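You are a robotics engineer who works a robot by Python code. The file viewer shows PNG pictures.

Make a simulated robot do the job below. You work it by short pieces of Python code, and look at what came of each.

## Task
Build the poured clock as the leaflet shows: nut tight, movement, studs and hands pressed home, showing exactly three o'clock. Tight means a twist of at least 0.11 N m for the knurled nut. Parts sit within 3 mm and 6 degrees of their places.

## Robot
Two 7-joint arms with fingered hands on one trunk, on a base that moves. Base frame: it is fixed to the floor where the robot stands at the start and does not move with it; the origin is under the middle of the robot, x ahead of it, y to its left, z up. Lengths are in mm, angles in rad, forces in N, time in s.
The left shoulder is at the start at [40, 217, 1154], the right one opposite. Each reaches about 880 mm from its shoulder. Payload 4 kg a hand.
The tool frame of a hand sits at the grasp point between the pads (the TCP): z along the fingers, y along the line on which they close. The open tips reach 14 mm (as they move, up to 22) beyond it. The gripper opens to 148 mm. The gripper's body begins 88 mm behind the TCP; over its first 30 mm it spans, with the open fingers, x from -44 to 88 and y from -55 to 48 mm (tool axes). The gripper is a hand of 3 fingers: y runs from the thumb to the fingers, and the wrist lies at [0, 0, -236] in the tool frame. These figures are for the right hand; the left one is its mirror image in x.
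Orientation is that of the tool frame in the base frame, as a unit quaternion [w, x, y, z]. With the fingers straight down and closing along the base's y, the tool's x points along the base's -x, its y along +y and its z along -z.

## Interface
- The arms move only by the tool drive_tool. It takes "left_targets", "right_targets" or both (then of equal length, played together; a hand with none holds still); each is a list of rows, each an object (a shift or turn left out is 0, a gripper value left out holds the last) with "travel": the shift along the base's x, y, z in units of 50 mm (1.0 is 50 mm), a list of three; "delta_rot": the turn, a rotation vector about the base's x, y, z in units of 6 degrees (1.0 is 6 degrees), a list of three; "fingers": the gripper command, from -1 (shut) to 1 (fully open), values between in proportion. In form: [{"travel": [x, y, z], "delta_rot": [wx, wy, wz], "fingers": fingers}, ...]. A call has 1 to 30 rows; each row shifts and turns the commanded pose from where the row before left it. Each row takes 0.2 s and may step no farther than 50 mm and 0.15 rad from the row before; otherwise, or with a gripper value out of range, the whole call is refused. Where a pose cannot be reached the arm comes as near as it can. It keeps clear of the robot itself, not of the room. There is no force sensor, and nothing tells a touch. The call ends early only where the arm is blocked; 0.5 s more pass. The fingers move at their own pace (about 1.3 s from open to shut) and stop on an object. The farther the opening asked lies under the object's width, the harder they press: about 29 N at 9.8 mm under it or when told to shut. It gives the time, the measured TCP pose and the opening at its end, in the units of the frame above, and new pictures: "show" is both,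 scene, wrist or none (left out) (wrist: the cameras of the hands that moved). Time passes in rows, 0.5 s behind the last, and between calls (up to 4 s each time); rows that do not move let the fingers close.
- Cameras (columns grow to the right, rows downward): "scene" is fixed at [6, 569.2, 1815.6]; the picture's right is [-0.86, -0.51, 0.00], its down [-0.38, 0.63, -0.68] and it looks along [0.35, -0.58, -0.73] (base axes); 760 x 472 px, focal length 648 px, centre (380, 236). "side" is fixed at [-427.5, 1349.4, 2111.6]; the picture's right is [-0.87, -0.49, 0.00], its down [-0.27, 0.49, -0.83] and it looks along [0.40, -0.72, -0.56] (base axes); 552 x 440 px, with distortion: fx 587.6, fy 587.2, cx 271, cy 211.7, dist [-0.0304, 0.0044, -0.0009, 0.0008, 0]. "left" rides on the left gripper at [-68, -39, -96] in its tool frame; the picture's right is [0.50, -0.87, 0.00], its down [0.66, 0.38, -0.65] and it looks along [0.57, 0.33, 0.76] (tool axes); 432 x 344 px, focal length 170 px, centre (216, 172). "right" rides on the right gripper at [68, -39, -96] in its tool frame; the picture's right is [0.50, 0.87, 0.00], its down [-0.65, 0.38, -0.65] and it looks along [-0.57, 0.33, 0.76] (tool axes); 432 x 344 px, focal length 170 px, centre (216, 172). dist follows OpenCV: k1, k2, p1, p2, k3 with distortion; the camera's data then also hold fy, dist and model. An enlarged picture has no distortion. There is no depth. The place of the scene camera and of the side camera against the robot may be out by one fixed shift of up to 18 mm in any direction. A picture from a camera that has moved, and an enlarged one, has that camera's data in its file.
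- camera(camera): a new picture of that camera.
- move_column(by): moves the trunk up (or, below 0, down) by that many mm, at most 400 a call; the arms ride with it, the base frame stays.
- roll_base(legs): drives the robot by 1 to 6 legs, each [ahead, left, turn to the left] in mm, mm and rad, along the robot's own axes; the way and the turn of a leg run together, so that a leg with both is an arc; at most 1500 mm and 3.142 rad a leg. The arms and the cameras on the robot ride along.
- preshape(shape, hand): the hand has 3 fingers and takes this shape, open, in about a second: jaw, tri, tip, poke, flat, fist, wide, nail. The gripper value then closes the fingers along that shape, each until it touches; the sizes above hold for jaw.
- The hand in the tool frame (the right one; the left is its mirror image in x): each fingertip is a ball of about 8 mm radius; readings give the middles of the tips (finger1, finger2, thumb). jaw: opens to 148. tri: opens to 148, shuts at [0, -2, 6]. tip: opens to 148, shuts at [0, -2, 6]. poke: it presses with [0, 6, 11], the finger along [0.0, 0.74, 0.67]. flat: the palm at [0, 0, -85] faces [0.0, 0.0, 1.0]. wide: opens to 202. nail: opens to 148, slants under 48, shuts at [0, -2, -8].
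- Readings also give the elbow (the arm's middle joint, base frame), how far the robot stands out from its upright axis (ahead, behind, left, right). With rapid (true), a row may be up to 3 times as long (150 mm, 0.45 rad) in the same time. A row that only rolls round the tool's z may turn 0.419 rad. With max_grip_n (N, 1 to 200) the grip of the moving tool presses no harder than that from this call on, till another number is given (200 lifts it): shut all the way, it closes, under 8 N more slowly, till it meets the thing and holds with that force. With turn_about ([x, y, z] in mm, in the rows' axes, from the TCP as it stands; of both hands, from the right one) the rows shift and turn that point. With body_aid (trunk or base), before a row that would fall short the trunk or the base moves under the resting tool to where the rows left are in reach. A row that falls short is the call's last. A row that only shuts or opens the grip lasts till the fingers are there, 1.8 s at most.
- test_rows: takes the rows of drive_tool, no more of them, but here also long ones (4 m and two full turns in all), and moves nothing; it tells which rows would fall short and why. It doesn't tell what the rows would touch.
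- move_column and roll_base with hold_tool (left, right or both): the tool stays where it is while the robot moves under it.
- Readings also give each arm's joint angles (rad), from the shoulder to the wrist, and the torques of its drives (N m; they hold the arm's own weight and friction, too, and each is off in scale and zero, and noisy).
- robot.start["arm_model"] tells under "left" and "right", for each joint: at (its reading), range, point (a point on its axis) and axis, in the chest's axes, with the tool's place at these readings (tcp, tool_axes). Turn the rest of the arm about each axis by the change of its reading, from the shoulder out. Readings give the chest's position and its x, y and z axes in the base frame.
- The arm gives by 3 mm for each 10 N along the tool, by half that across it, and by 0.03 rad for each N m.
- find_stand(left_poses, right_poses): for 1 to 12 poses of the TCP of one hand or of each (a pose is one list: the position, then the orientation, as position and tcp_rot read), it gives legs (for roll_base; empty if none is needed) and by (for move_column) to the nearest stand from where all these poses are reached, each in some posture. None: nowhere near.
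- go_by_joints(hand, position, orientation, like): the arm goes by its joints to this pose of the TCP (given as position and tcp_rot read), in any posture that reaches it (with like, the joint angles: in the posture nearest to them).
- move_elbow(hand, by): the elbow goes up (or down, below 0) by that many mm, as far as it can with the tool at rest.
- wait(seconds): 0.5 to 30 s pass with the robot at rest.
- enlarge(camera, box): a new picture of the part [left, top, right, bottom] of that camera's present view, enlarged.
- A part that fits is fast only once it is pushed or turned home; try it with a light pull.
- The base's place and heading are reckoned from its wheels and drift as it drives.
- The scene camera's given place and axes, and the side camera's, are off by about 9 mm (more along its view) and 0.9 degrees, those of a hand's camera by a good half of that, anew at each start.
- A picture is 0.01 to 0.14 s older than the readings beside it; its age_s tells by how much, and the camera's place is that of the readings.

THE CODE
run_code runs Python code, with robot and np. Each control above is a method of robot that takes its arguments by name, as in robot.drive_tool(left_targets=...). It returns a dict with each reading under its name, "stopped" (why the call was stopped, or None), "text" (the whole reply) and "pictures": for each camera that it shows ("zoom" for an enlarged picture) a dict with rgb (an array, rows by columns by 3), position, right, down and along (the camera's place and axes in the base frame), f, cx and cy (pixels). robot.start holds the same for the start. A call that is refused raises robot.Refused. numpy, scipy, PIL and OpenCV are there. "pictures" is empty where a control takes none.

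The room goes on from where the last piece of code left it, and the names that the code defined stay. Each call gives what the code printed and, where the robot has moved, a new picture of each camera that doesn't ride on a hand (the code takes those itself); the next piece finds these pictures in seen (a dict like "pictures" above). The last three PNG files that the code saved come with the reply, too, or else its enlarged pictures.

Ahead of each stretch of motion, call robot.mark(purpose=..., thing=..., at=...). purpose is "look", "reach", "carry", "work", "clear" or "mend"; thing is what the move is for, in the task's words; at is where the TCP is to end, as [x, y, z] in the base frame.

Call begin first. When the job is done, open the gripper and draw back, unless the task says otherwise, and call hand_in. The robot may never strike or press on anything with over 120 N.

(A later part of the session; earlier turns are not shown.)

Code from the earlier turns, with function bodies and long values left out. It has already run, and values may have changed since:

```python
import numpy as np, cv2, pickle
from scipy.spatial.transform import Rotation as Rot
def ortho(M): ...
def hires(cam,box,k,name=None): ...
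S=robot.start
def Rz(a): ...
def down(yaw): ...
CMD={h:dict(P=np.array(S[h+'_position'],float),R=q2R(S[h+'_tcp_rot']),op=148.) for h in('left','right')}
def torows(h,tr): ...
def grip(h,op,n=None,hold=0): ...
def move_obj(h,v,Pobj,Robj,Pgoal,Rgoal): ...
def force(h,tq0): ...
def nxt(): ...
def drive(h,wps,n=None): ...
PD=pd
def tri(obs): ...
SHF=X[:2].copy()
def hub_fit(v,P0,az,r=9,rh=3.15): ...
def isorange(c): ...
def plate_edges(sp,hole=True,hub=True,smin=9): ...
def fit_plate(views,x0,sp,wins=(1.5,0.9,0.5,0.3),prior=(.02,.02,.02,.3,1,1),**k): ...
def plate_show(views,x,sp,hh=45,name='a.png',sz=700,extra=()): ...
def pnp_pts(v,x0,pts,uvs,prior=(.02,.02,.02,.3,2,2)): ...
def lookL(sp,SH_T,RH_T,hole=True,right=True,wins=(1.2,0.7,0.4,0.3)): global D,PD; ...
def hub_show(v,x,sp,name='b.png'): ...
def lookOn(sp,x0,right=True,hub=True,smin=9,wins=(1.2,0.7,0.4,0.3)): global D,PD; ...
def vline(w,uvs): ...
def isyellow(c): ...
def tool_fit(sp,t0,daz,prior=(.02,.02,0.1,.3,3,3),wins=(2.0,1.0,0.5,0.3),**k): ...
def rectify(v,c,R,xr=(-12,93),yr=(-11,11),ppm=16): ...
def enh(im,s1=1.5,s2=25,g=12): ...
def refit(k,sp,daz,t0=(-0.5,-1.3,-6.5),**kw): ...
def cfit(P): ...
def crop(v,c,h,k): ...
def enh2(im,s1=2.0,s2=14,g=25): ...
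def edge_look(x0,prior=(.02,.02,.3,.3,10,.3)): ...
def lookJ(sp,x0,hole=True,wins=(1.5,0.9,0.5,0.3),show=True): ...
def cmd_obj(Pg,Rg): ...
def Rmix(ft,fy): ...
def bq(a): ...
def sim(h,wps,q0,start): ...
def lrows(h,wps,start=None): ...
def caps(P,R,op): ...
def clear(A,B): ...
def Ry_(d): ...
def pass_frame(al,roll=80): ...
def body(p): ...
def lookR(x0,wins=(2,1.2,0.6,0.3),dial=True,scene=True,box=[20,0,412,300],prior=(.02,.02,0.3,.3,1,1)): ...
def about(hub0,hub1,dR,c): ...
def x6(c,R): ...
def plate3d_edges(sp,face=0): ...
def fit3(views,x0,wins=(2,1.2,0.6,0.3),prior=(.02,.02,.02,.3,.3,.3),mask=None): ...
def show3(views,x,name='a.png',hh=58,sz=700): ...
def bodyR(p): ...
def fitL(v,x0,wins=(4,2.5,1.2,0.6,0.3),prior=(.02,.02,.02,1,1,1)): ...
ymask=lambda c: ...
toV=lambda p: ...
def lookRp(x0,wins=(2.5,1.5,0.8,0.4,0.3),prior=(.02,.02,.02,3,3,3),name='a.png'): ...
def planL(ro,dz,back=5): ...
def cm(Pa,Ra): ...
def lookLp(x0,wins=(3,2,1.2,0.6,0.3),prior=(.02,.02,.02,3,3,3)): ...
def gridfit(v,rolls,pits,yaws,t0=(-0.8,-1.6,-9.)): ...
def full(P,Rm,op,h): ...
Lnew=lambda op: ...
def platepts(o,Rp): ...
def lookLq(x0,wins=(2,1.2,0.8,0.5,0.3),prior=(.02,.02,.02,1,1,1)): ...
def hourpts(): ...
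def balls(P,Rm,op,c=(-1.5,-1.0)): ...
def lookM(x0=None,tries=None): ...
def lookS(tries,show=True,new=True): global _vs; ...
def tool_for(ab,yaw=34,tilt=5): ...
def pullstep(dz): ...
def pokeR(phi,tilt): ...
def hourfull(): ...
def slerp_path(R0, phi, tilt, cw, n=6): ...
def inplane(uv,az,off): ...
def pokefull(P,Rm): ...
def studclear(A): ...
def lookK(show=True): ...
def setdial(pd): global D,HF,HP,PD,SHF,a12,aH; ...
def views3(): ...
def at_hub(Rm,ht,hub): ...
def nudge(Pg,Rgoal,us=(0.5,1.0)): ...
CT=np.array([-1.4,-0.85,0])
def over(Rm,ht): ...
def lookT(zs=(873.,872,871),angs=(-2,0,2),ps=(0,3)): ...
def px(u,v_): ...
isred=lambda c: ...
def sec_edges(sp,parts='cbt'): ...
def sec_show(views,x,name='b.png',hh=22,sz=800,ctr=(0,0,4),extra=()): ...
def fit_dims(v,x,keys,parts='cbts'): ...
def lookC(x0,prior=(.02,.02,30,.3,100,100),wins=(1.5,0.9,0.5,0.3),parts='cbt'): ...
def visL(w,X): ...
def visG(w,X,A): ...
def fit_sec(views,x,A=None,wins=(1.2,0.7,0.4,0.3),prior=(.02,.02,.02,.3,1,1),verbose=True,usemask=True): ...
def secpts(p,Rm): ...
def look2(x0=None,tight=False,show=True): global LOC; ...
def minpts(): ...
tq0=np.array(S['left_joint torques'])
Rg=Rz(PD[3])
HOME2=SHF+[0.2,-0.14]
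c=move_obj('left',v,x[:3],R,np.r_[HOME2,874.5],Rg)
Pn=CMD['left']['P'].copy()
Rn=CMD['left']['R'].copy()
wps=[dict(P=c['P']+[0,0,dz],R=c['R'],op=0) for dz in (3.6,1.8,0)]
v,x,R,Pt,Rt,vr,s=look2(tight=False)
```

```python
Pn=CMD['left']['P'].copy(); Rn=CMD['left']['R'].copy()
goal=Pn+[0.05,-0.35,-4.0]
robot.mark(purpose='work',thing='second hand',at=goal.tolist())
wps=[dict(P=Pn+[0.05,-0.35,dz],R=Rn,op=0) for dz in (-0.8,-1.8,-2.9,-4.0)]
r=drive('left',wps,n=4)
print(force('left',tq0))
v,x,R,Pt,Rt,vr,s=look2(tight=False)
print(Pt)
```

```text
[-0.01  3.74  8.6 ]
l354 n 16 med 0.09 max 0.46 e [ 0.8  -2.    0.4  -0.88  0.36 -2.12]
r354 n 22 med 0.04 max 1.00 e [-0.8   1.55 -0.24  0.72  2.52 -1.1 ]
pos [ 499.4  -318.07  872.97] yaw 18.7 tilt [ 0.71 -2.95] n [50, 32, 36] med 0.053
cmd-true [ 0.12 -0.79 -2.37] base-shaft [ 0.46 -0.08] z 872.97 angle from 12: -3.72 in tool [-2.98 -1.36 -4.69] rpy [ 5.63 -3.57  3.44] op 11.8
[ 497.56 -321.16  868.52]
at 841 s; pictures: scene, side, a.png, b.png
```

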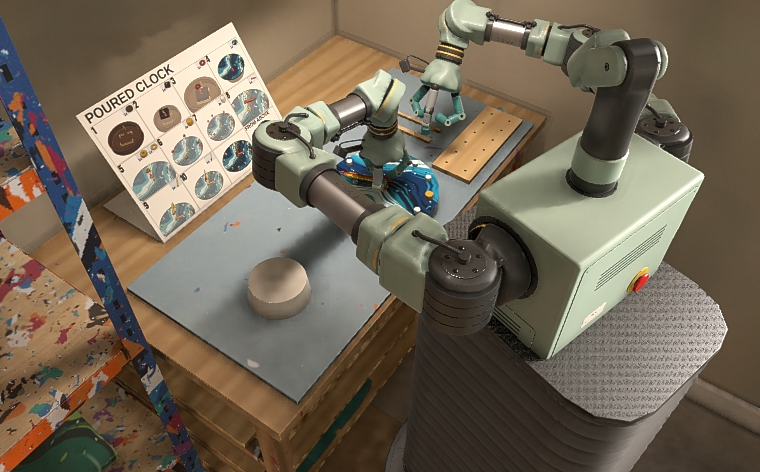

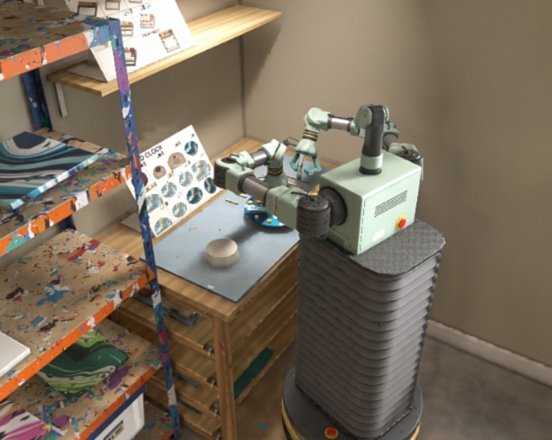

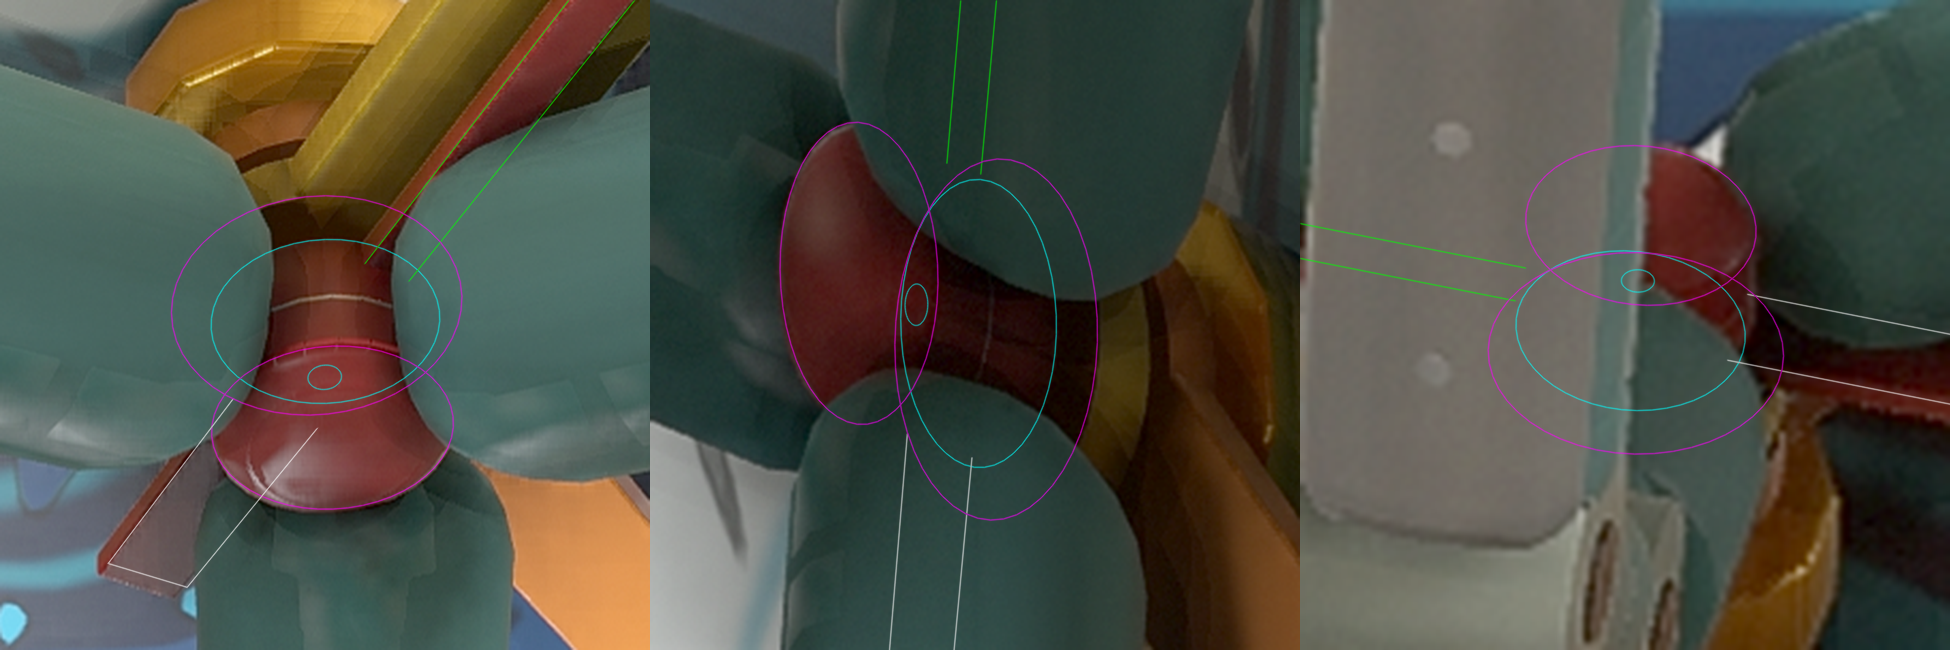

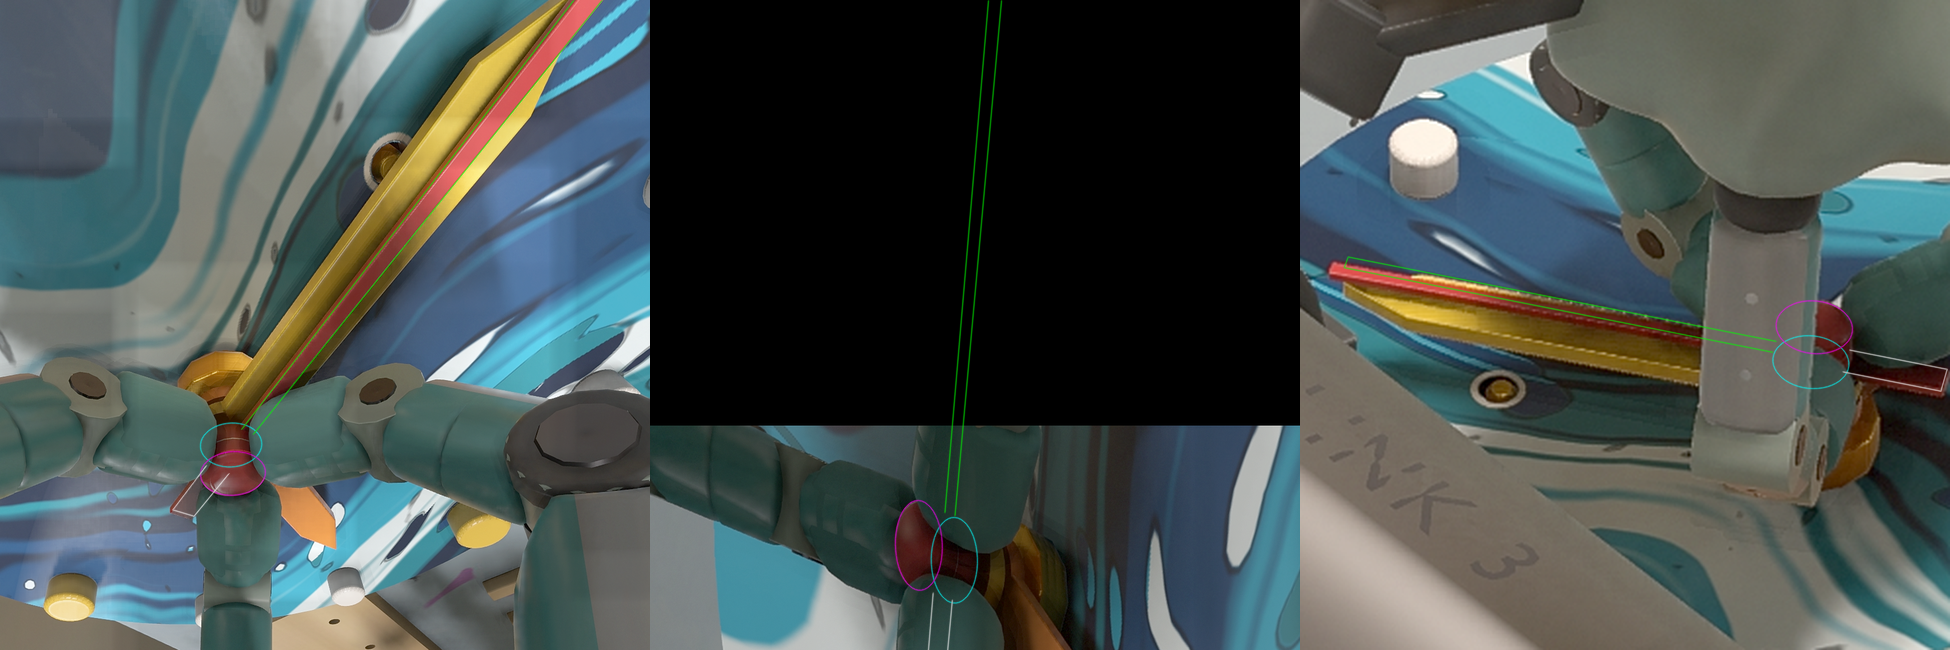

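```python
A=caps(Pt+Rt@CT,Rt,S['left_opening'])
for y0 in (15.5,16.5,17.5):
    x1,R1,n_,m_=fit_sec([v,vr,s],np.r_[HOME2,873.0,np.radians(y0),0,0],A=A,wins=(0.8,0.6,0.4,0.3),prior=(.05,.05,.05,1,1,1))
sec_show([v,vr,s],x1,'a.png',sz=650,hh=20,ctr=(0,0,0)); sec_show([v,s],x1,'b.png',sz=950,hh=60,ctr=(40,0,0))
```

```text
pos [ 499.32 -318.37  873.12] yaw 16.6 tilt [-0.5  -1.11] n [54, 29, 40] med 0.065
pos [ 499.19 -318.11  873.03] yaw 17.5 tilt [ 0.76 -0.76] n [54, 32, 41] med 0.057
pos [ 499.2  -318.11  873.04] yaw 17.5 tilt [ 0.7 -0.8] n [53, 32, 41] med 0.056
at 841 s; pictures: a.png, b.png
```

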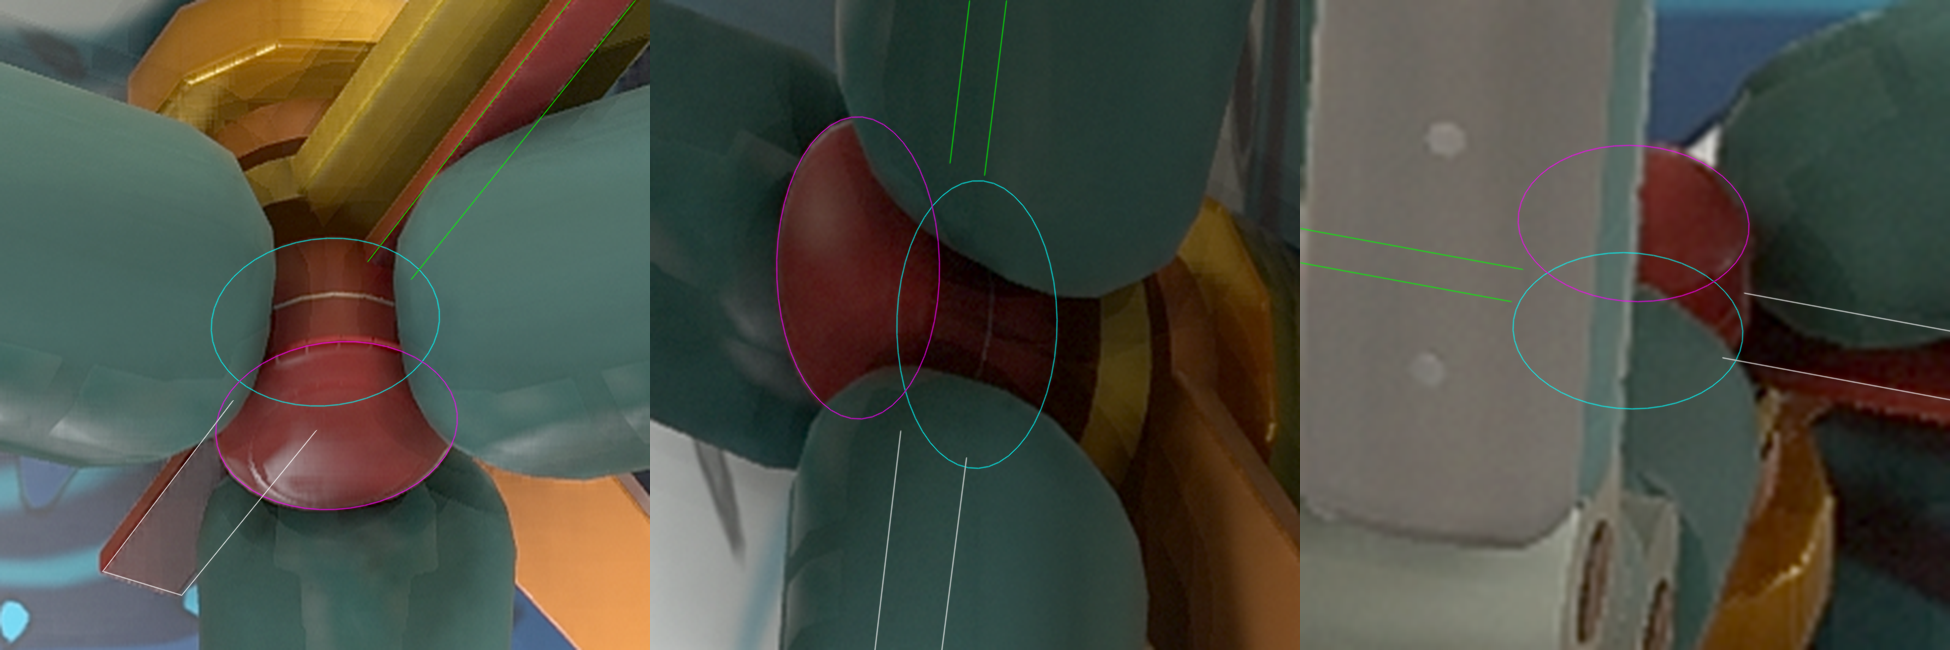

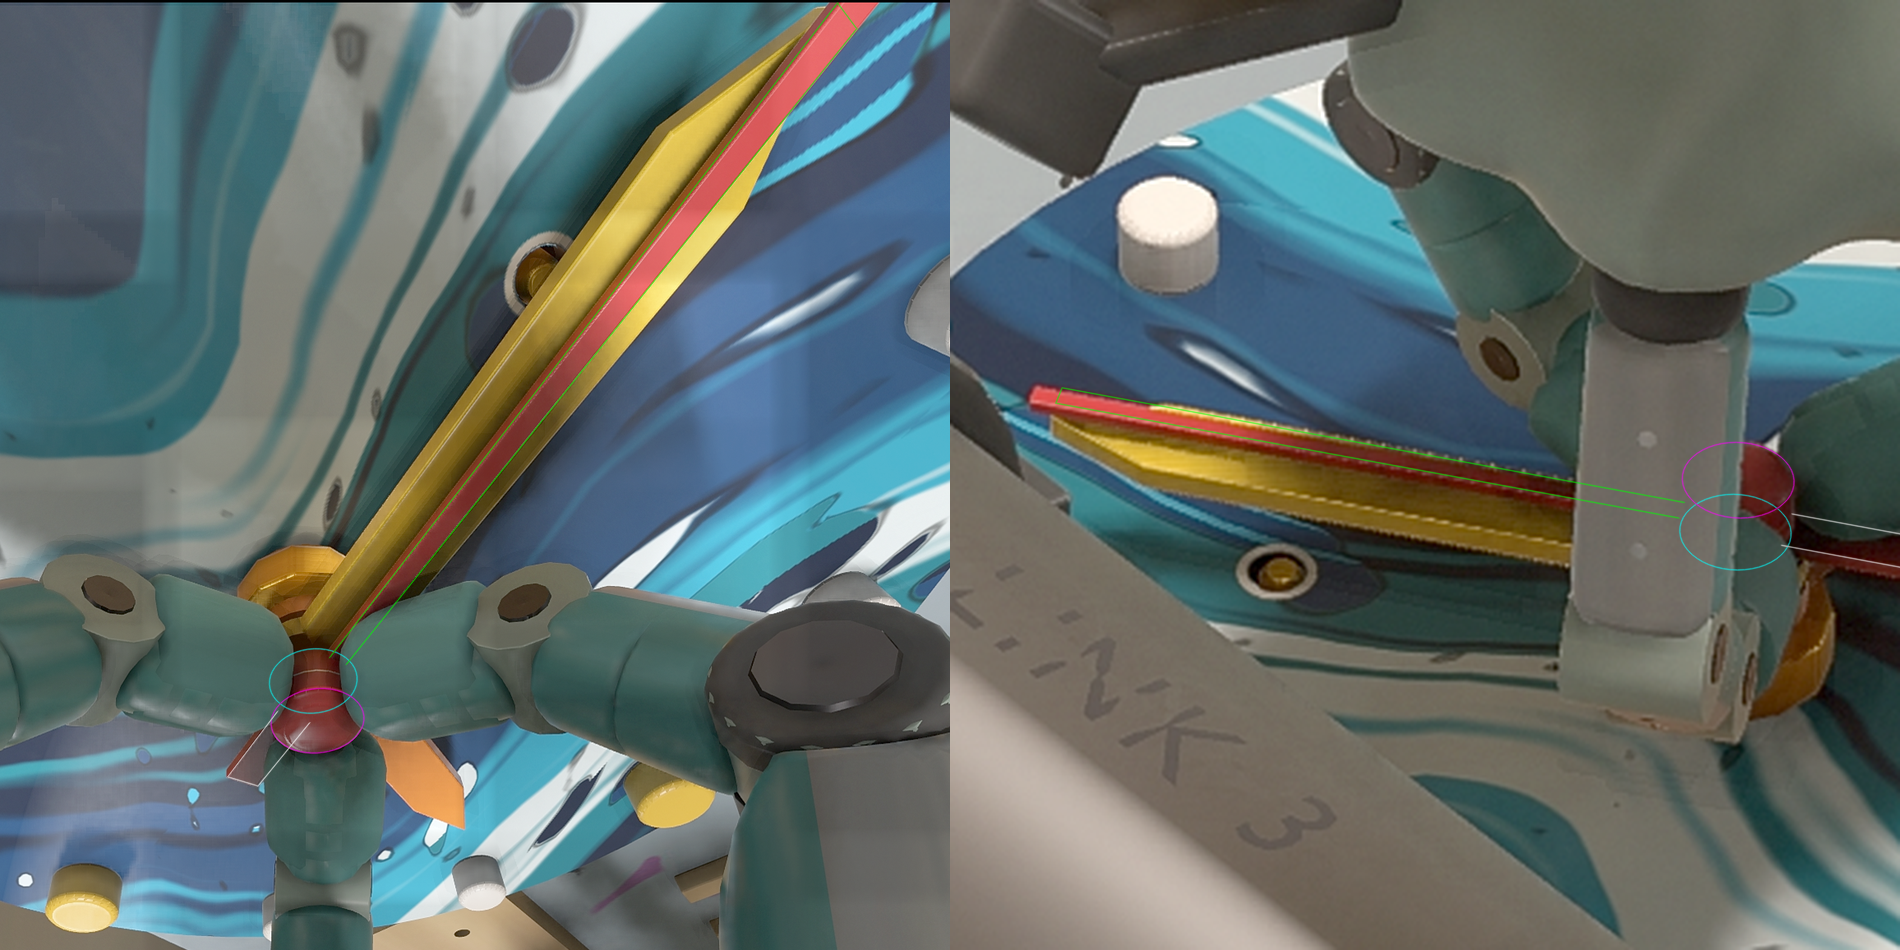

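```python
LOC=(Rt.T@(x1[:3]-Pt),Rt.T@R1); xh=x1.copy()
P0=CMD['left']['P'].copy(); R0=CMD['left']['R'].copy()
piv=np.r_[x1[:2]+(P0-Pt)[:2],0]
def turned(a,dz):
    Q=Rz(np.radians(a)); return dict(P=piv+Q@(P0-piv)+[0,0,dz],R=Q@R0,op=0)
wps=[turned(0,1.2),turned(-0.3,2.3),turned(-1.5,2.7),turned(-2.7,2.7)]
robot.mark(purpose='work',thing='second hand',at=wps[-1]['P'].tolist())
r=drive('left',wps,n=4)
print(force('left',tq0))
v,x,R,Pt,Rt,vr,s=look2(tight=False)
A=caps(Pt+Rt@CT,Rt,S['left_opening'])
for y0 in (15,16.2,17.5):
    x1,R1,n_,m_=fit_sec([v,vr,s],np.r_[HOME2,873.0,np.radians(y0),0.01,-0.01],A=A,wins=(0.8,0.6,0.4,0.3),prior=(.05,.05,.05,1,1,1))
print(Pt)
```

```text
[2.28 0.65 2.82]
l355 n 16 med 0.06 max 0.44 e [-0.2  -1.2   0.51 -0.84 -0.57  0.74]
r355 n 22 med 0.03 max 1.00 e [-0.79  1.55 -0.32  1.08  2.99 -1.11]
pos [ 499.3  -318.4   873.11] yaw 16.6 tilt [-0.4  -1.12] n [57, 32, 45] med 0.069
cmd-true [ 0.43 -0.69  0.29] base-shaft [ 0.35 -0.41] z 873.11 angle from 12: -1.67 in tool [-2.82 -1.6  -4.76] rpy [ 4.97 -1.74  4.15] op 12.0
pos [ 499.3  -318.41  873.11] yaw 16.6 tilt [-0.45 -1.12] n [56, 32, 46] med 0.073
pos [ 499.3  -318.4   873.11] yaw 16.6 tilt [-0.42 -1.14] n [58, 32, 45] med 0.084
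pos [ 499.18 -318.16  873.04] yaw 17.5 tilt [ 0.58 -0.91] n [55, 33, 45] med 0.043
[ 497.11 -321.18  868.57]
at 842 s; pictures: scene, side, a.png, b.png
```

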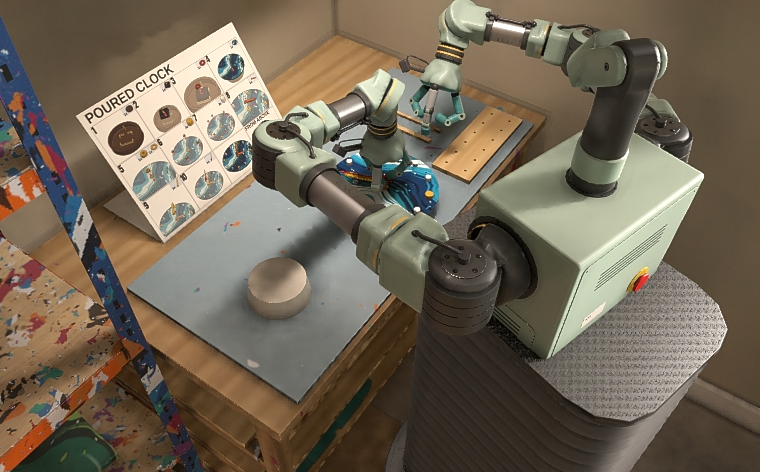

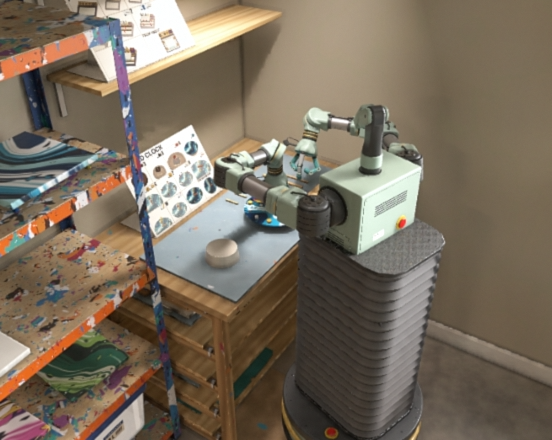

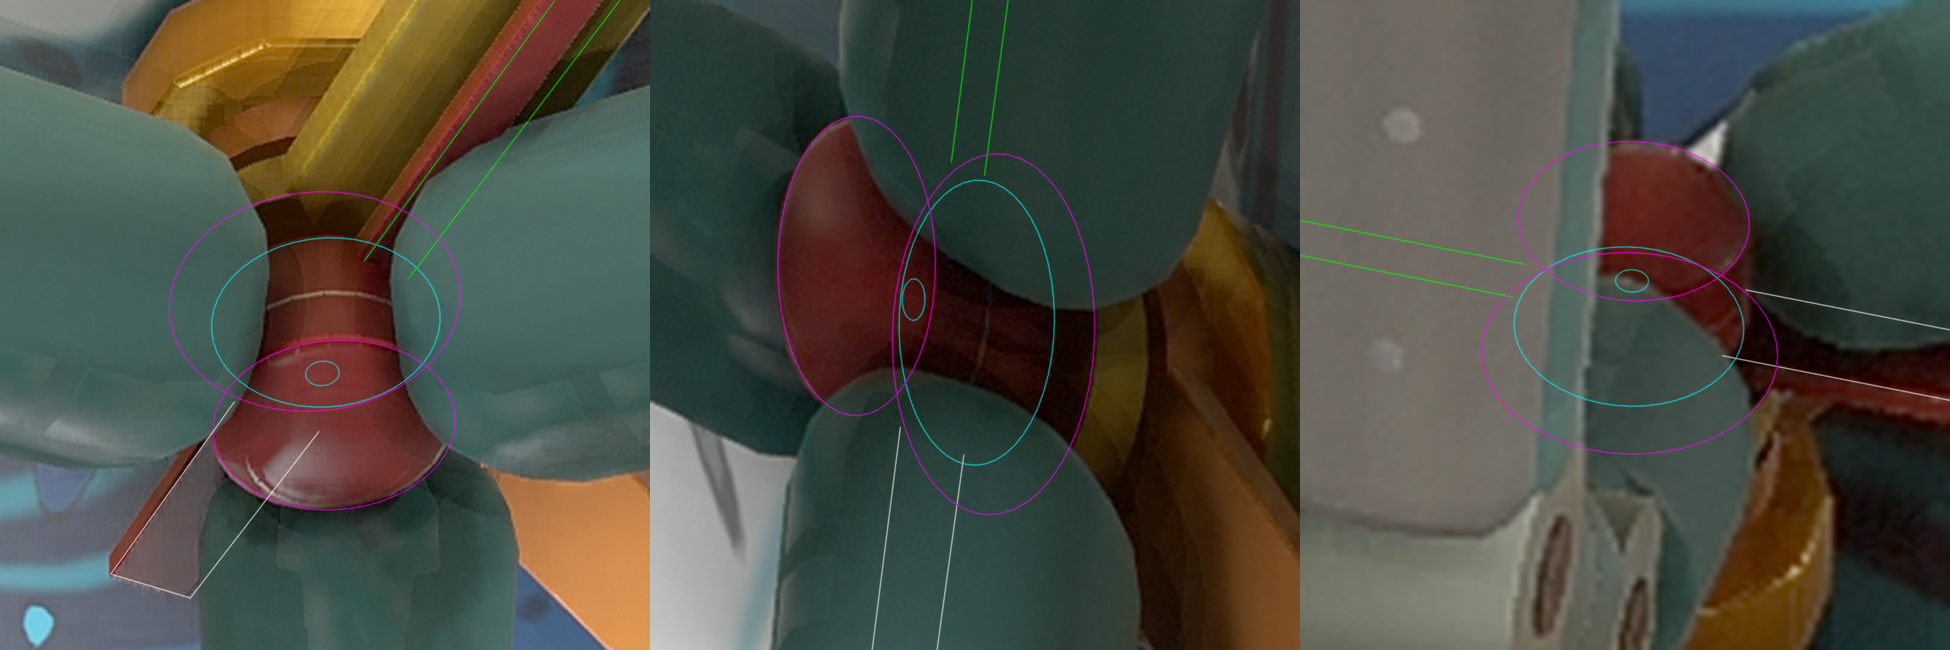

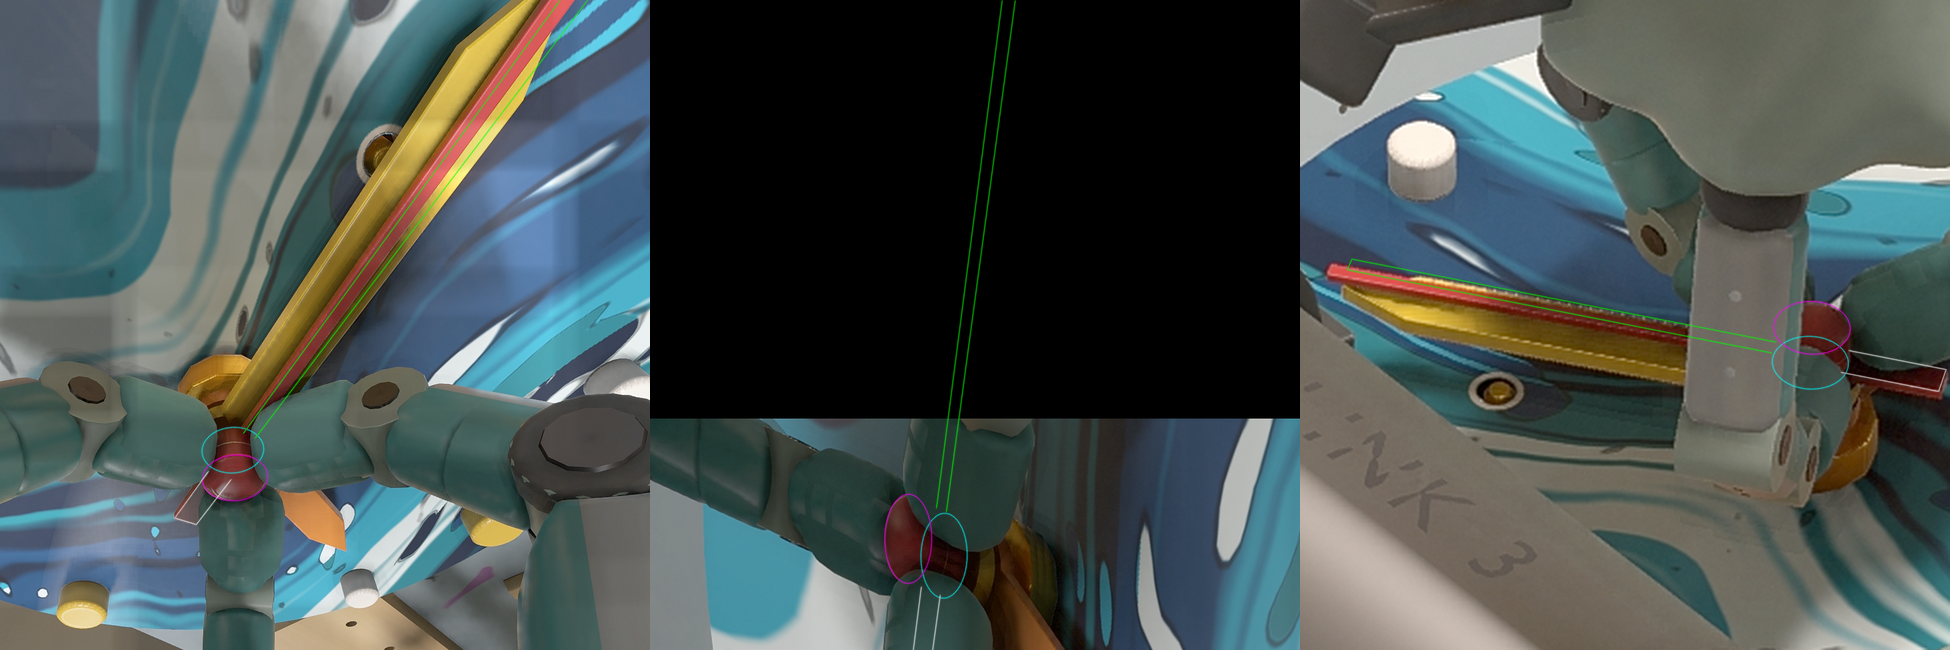

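```python
LOC=(Rt.T@(x1[:3]-Pt),Rt.T@R1); xh=x1.copy()
Pn=CMD['left']['P'].copy(); Rn=CMD['left']['R'].copy()
robot.mark(purpose='work',thing='second hand',at=(Pn+[0,0,1.5]).tolist())
r=drive('left',[dict(P=Pn+[-0.1,0.1,0.8],R=Rn,op=0),dict(P=Pn+[-0.2,0.2,1.5],R=Rn,op=0)],n=4)
print(force('left',tq0))
v,x,R,Pt,Rt,vr,s=look2(x0=xh,tight=True)
print(Pt)
```

```text
[ 2.25 -1.62 -0.15]
l356 n 16 med 0.06 max 0.43 e [-0.06 -1.26  0.53 -0.74 -0.37 -0.43]
r356 n 22 med 0.04 max 1.00 e [-0.79  1.61 -0.36  0.94  2.94 -0.88]
pos [ 499.2  -318.13  873.02] yaw 17.6 tilt [ 0.72 -0.95] n [50, 34, 37] med 0.055
cmd-true [-0.08 -0.53  1.38] base-shaft [ 0.25 -0.14] z 873.02 angle from 12: -2.61 in tool [-2.98 -1.12 -4.29] rpy [ 6.03 -2.03  5.23] op 11.3
[ 497.42 -321.14  868.98]
at 842 s; pictures: scene, side, a.png, b.png
```

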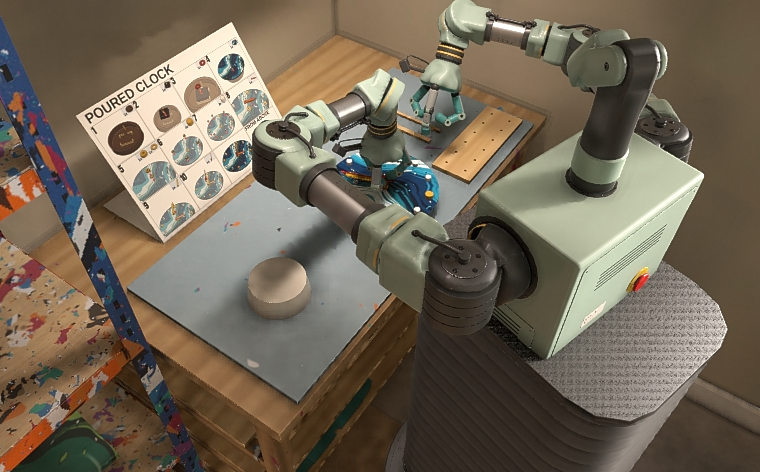

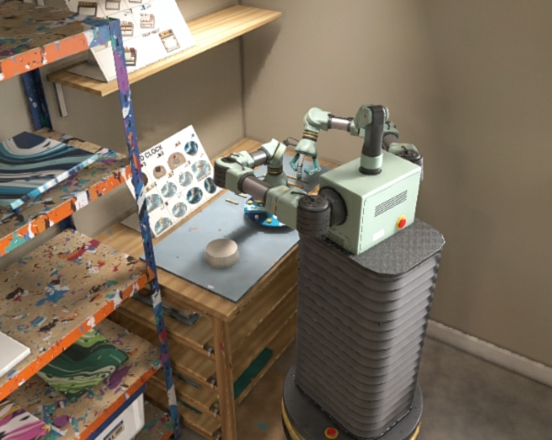

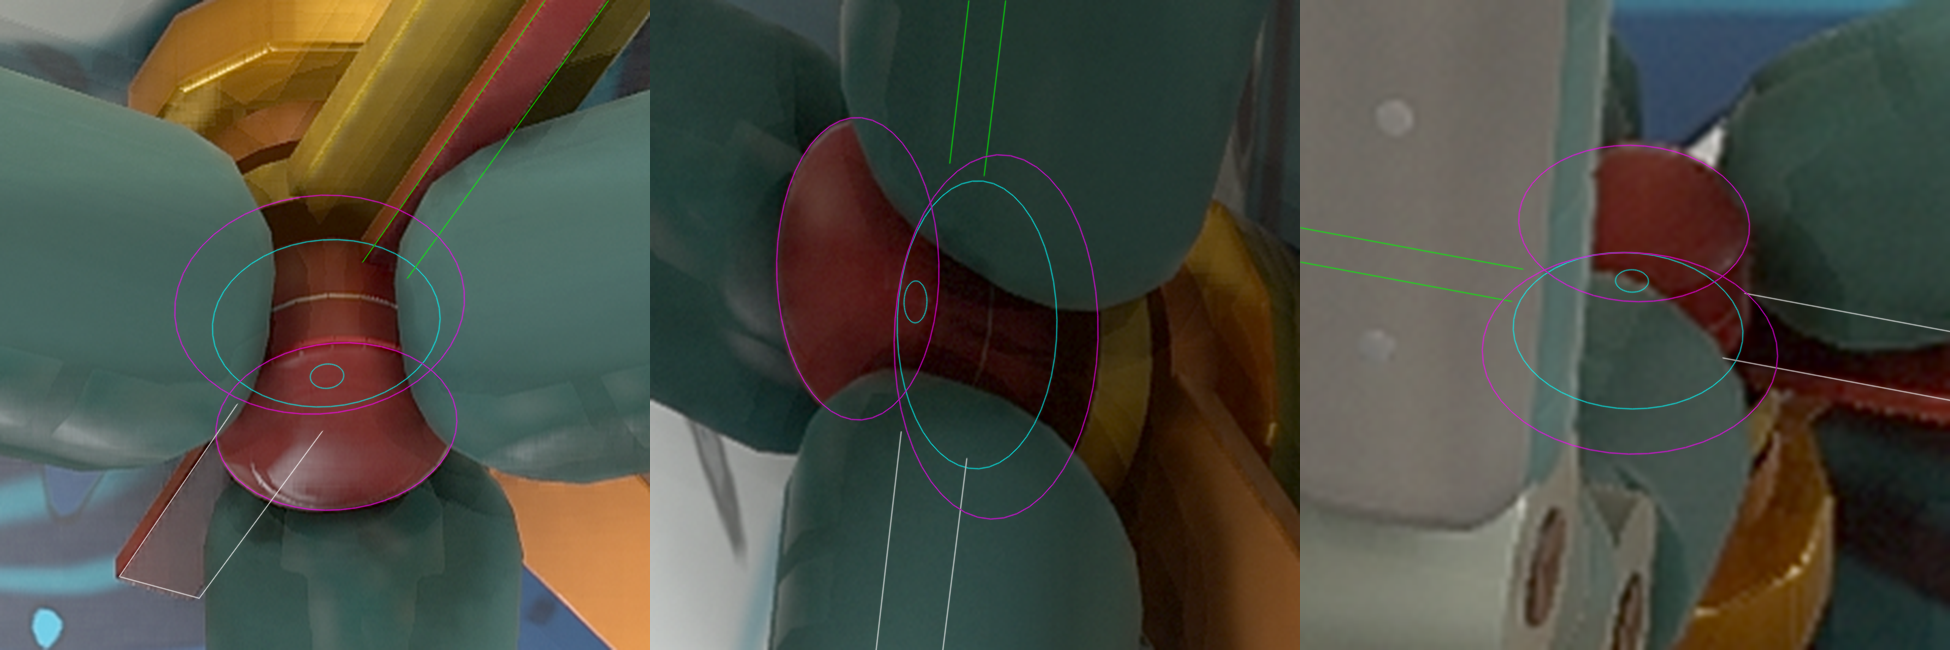

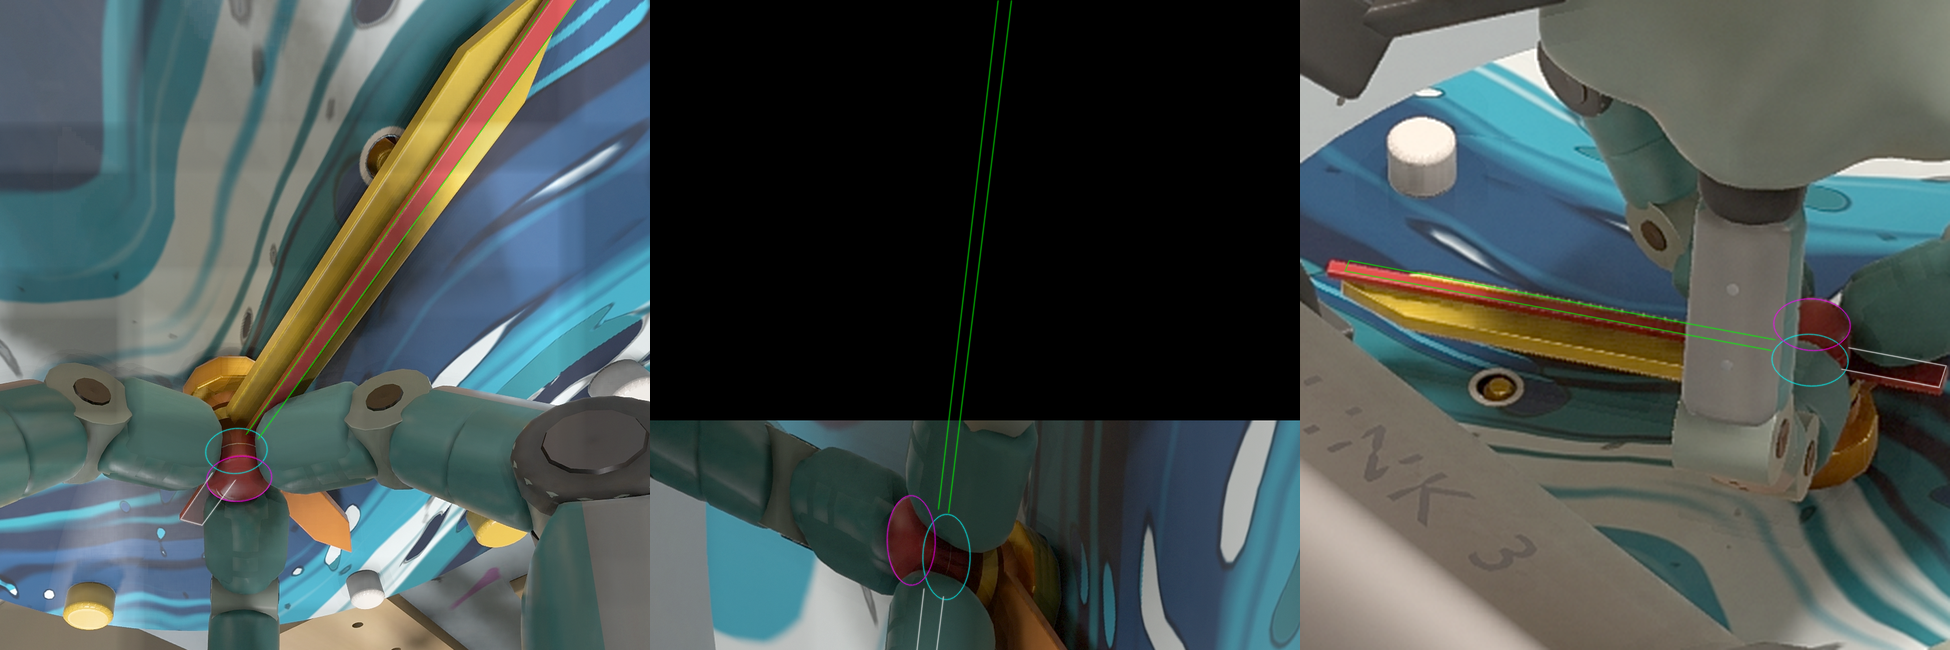

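```python
Pn=CMD['left']['P'].copy(); Rn=CMD['left']['R'].copy()
PE=np.array([520.,-225.,965.]); RE=down(75)
robot.mark(purpose='clear',thing='second hand',at=PE.tolist())
r=drive('left',[dict(P=Pn+[0,0,-1.1],R=Rn,op=0)],n=4)
r=grip('left',26,n=4)
print(S['left_opening'],S['left_fingertips'])
Pn=CMD['left']['P'].copy()
tr=[dict(P=Pn+[0,0,3],R=Rn,op=26),dict(P=Pn+[0,0,10],R=Rn,op=27),dict(P=Pn+[0,0,22],R=Rn,op=32)]
A0=tr[-1]; rv=Rot.from_matrix(RE@Rn.T).as_rotvec()
for t_,zf in ((0.08,0.25),(0.26,0.52),(0.52,0.75),(0.78,0.91),(0.94,0.98),(1,1)):
    P=A0['P']+(PE-A0['P'])*[t_,t_,zf]
    tr.append(dict(P=P,R=Rot.from_rotvec(rv*t_).as_matrix()@Rn,op=32+(148-32)*min(1,zf*zf*1.05)))
print(np.degrees(rv)); 
t=robot.test_rows(left_targets=torows('left',tr)); print(t['text'][:300])
if S['left_opening']>20:
    r=drive('left',tr); print(S['left_position'],S['left_opening'])
```

```text
25.8 [[-17.3, 10.3, -7.8], [17.3, 10.1, -7.5], [0.1, -20.9, -8.5]]
[ 5.53  0.94 -0.03]
every row is in reach
left fingertips at the last pose, as now bent (base frame): [[516.0, -205.0, 973.0], [507.0, -239.0, 973.0], [541.0, -230.0, 973.0]]
[522.0, -223.5, 964.8] 142.4
at 846 s; pictures: scene, side
```

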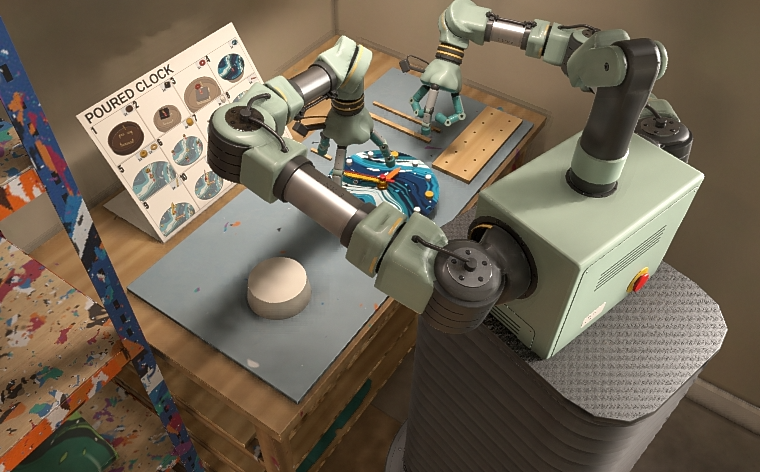

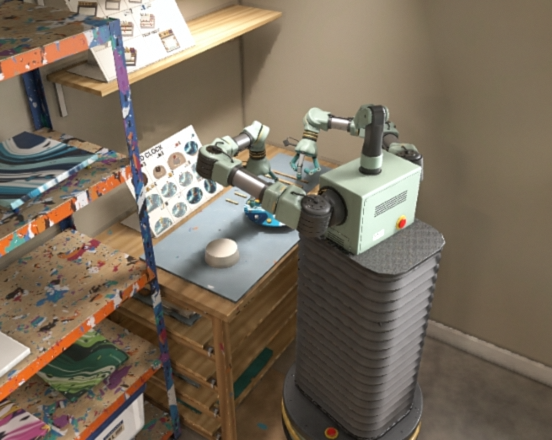

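```python
i=nxt(); vL=hires('left',[60,20,372,290],6,'l%d'%i); vR=hires('right',[0,0,432,344],5,'r%d'%i); vS=hires('scene',[325,135,450,225],6,'sc%d'%i)
from PIL import Image
def sv(v,n,w=1500):
    im=Image.fromarray(v['rgb'].astype(np.uint8)); k=min(1,w/im.width); im.resize((int(im.width*k),int(im.height*k)),Image.LANCZOS).save(n)
sv(vL,'a.png'); sv(vR,'b.png'); sv(vS,'c.png'); iF=i
```

```text
at 846 s; pictures: a.png, b.png, c.png
```

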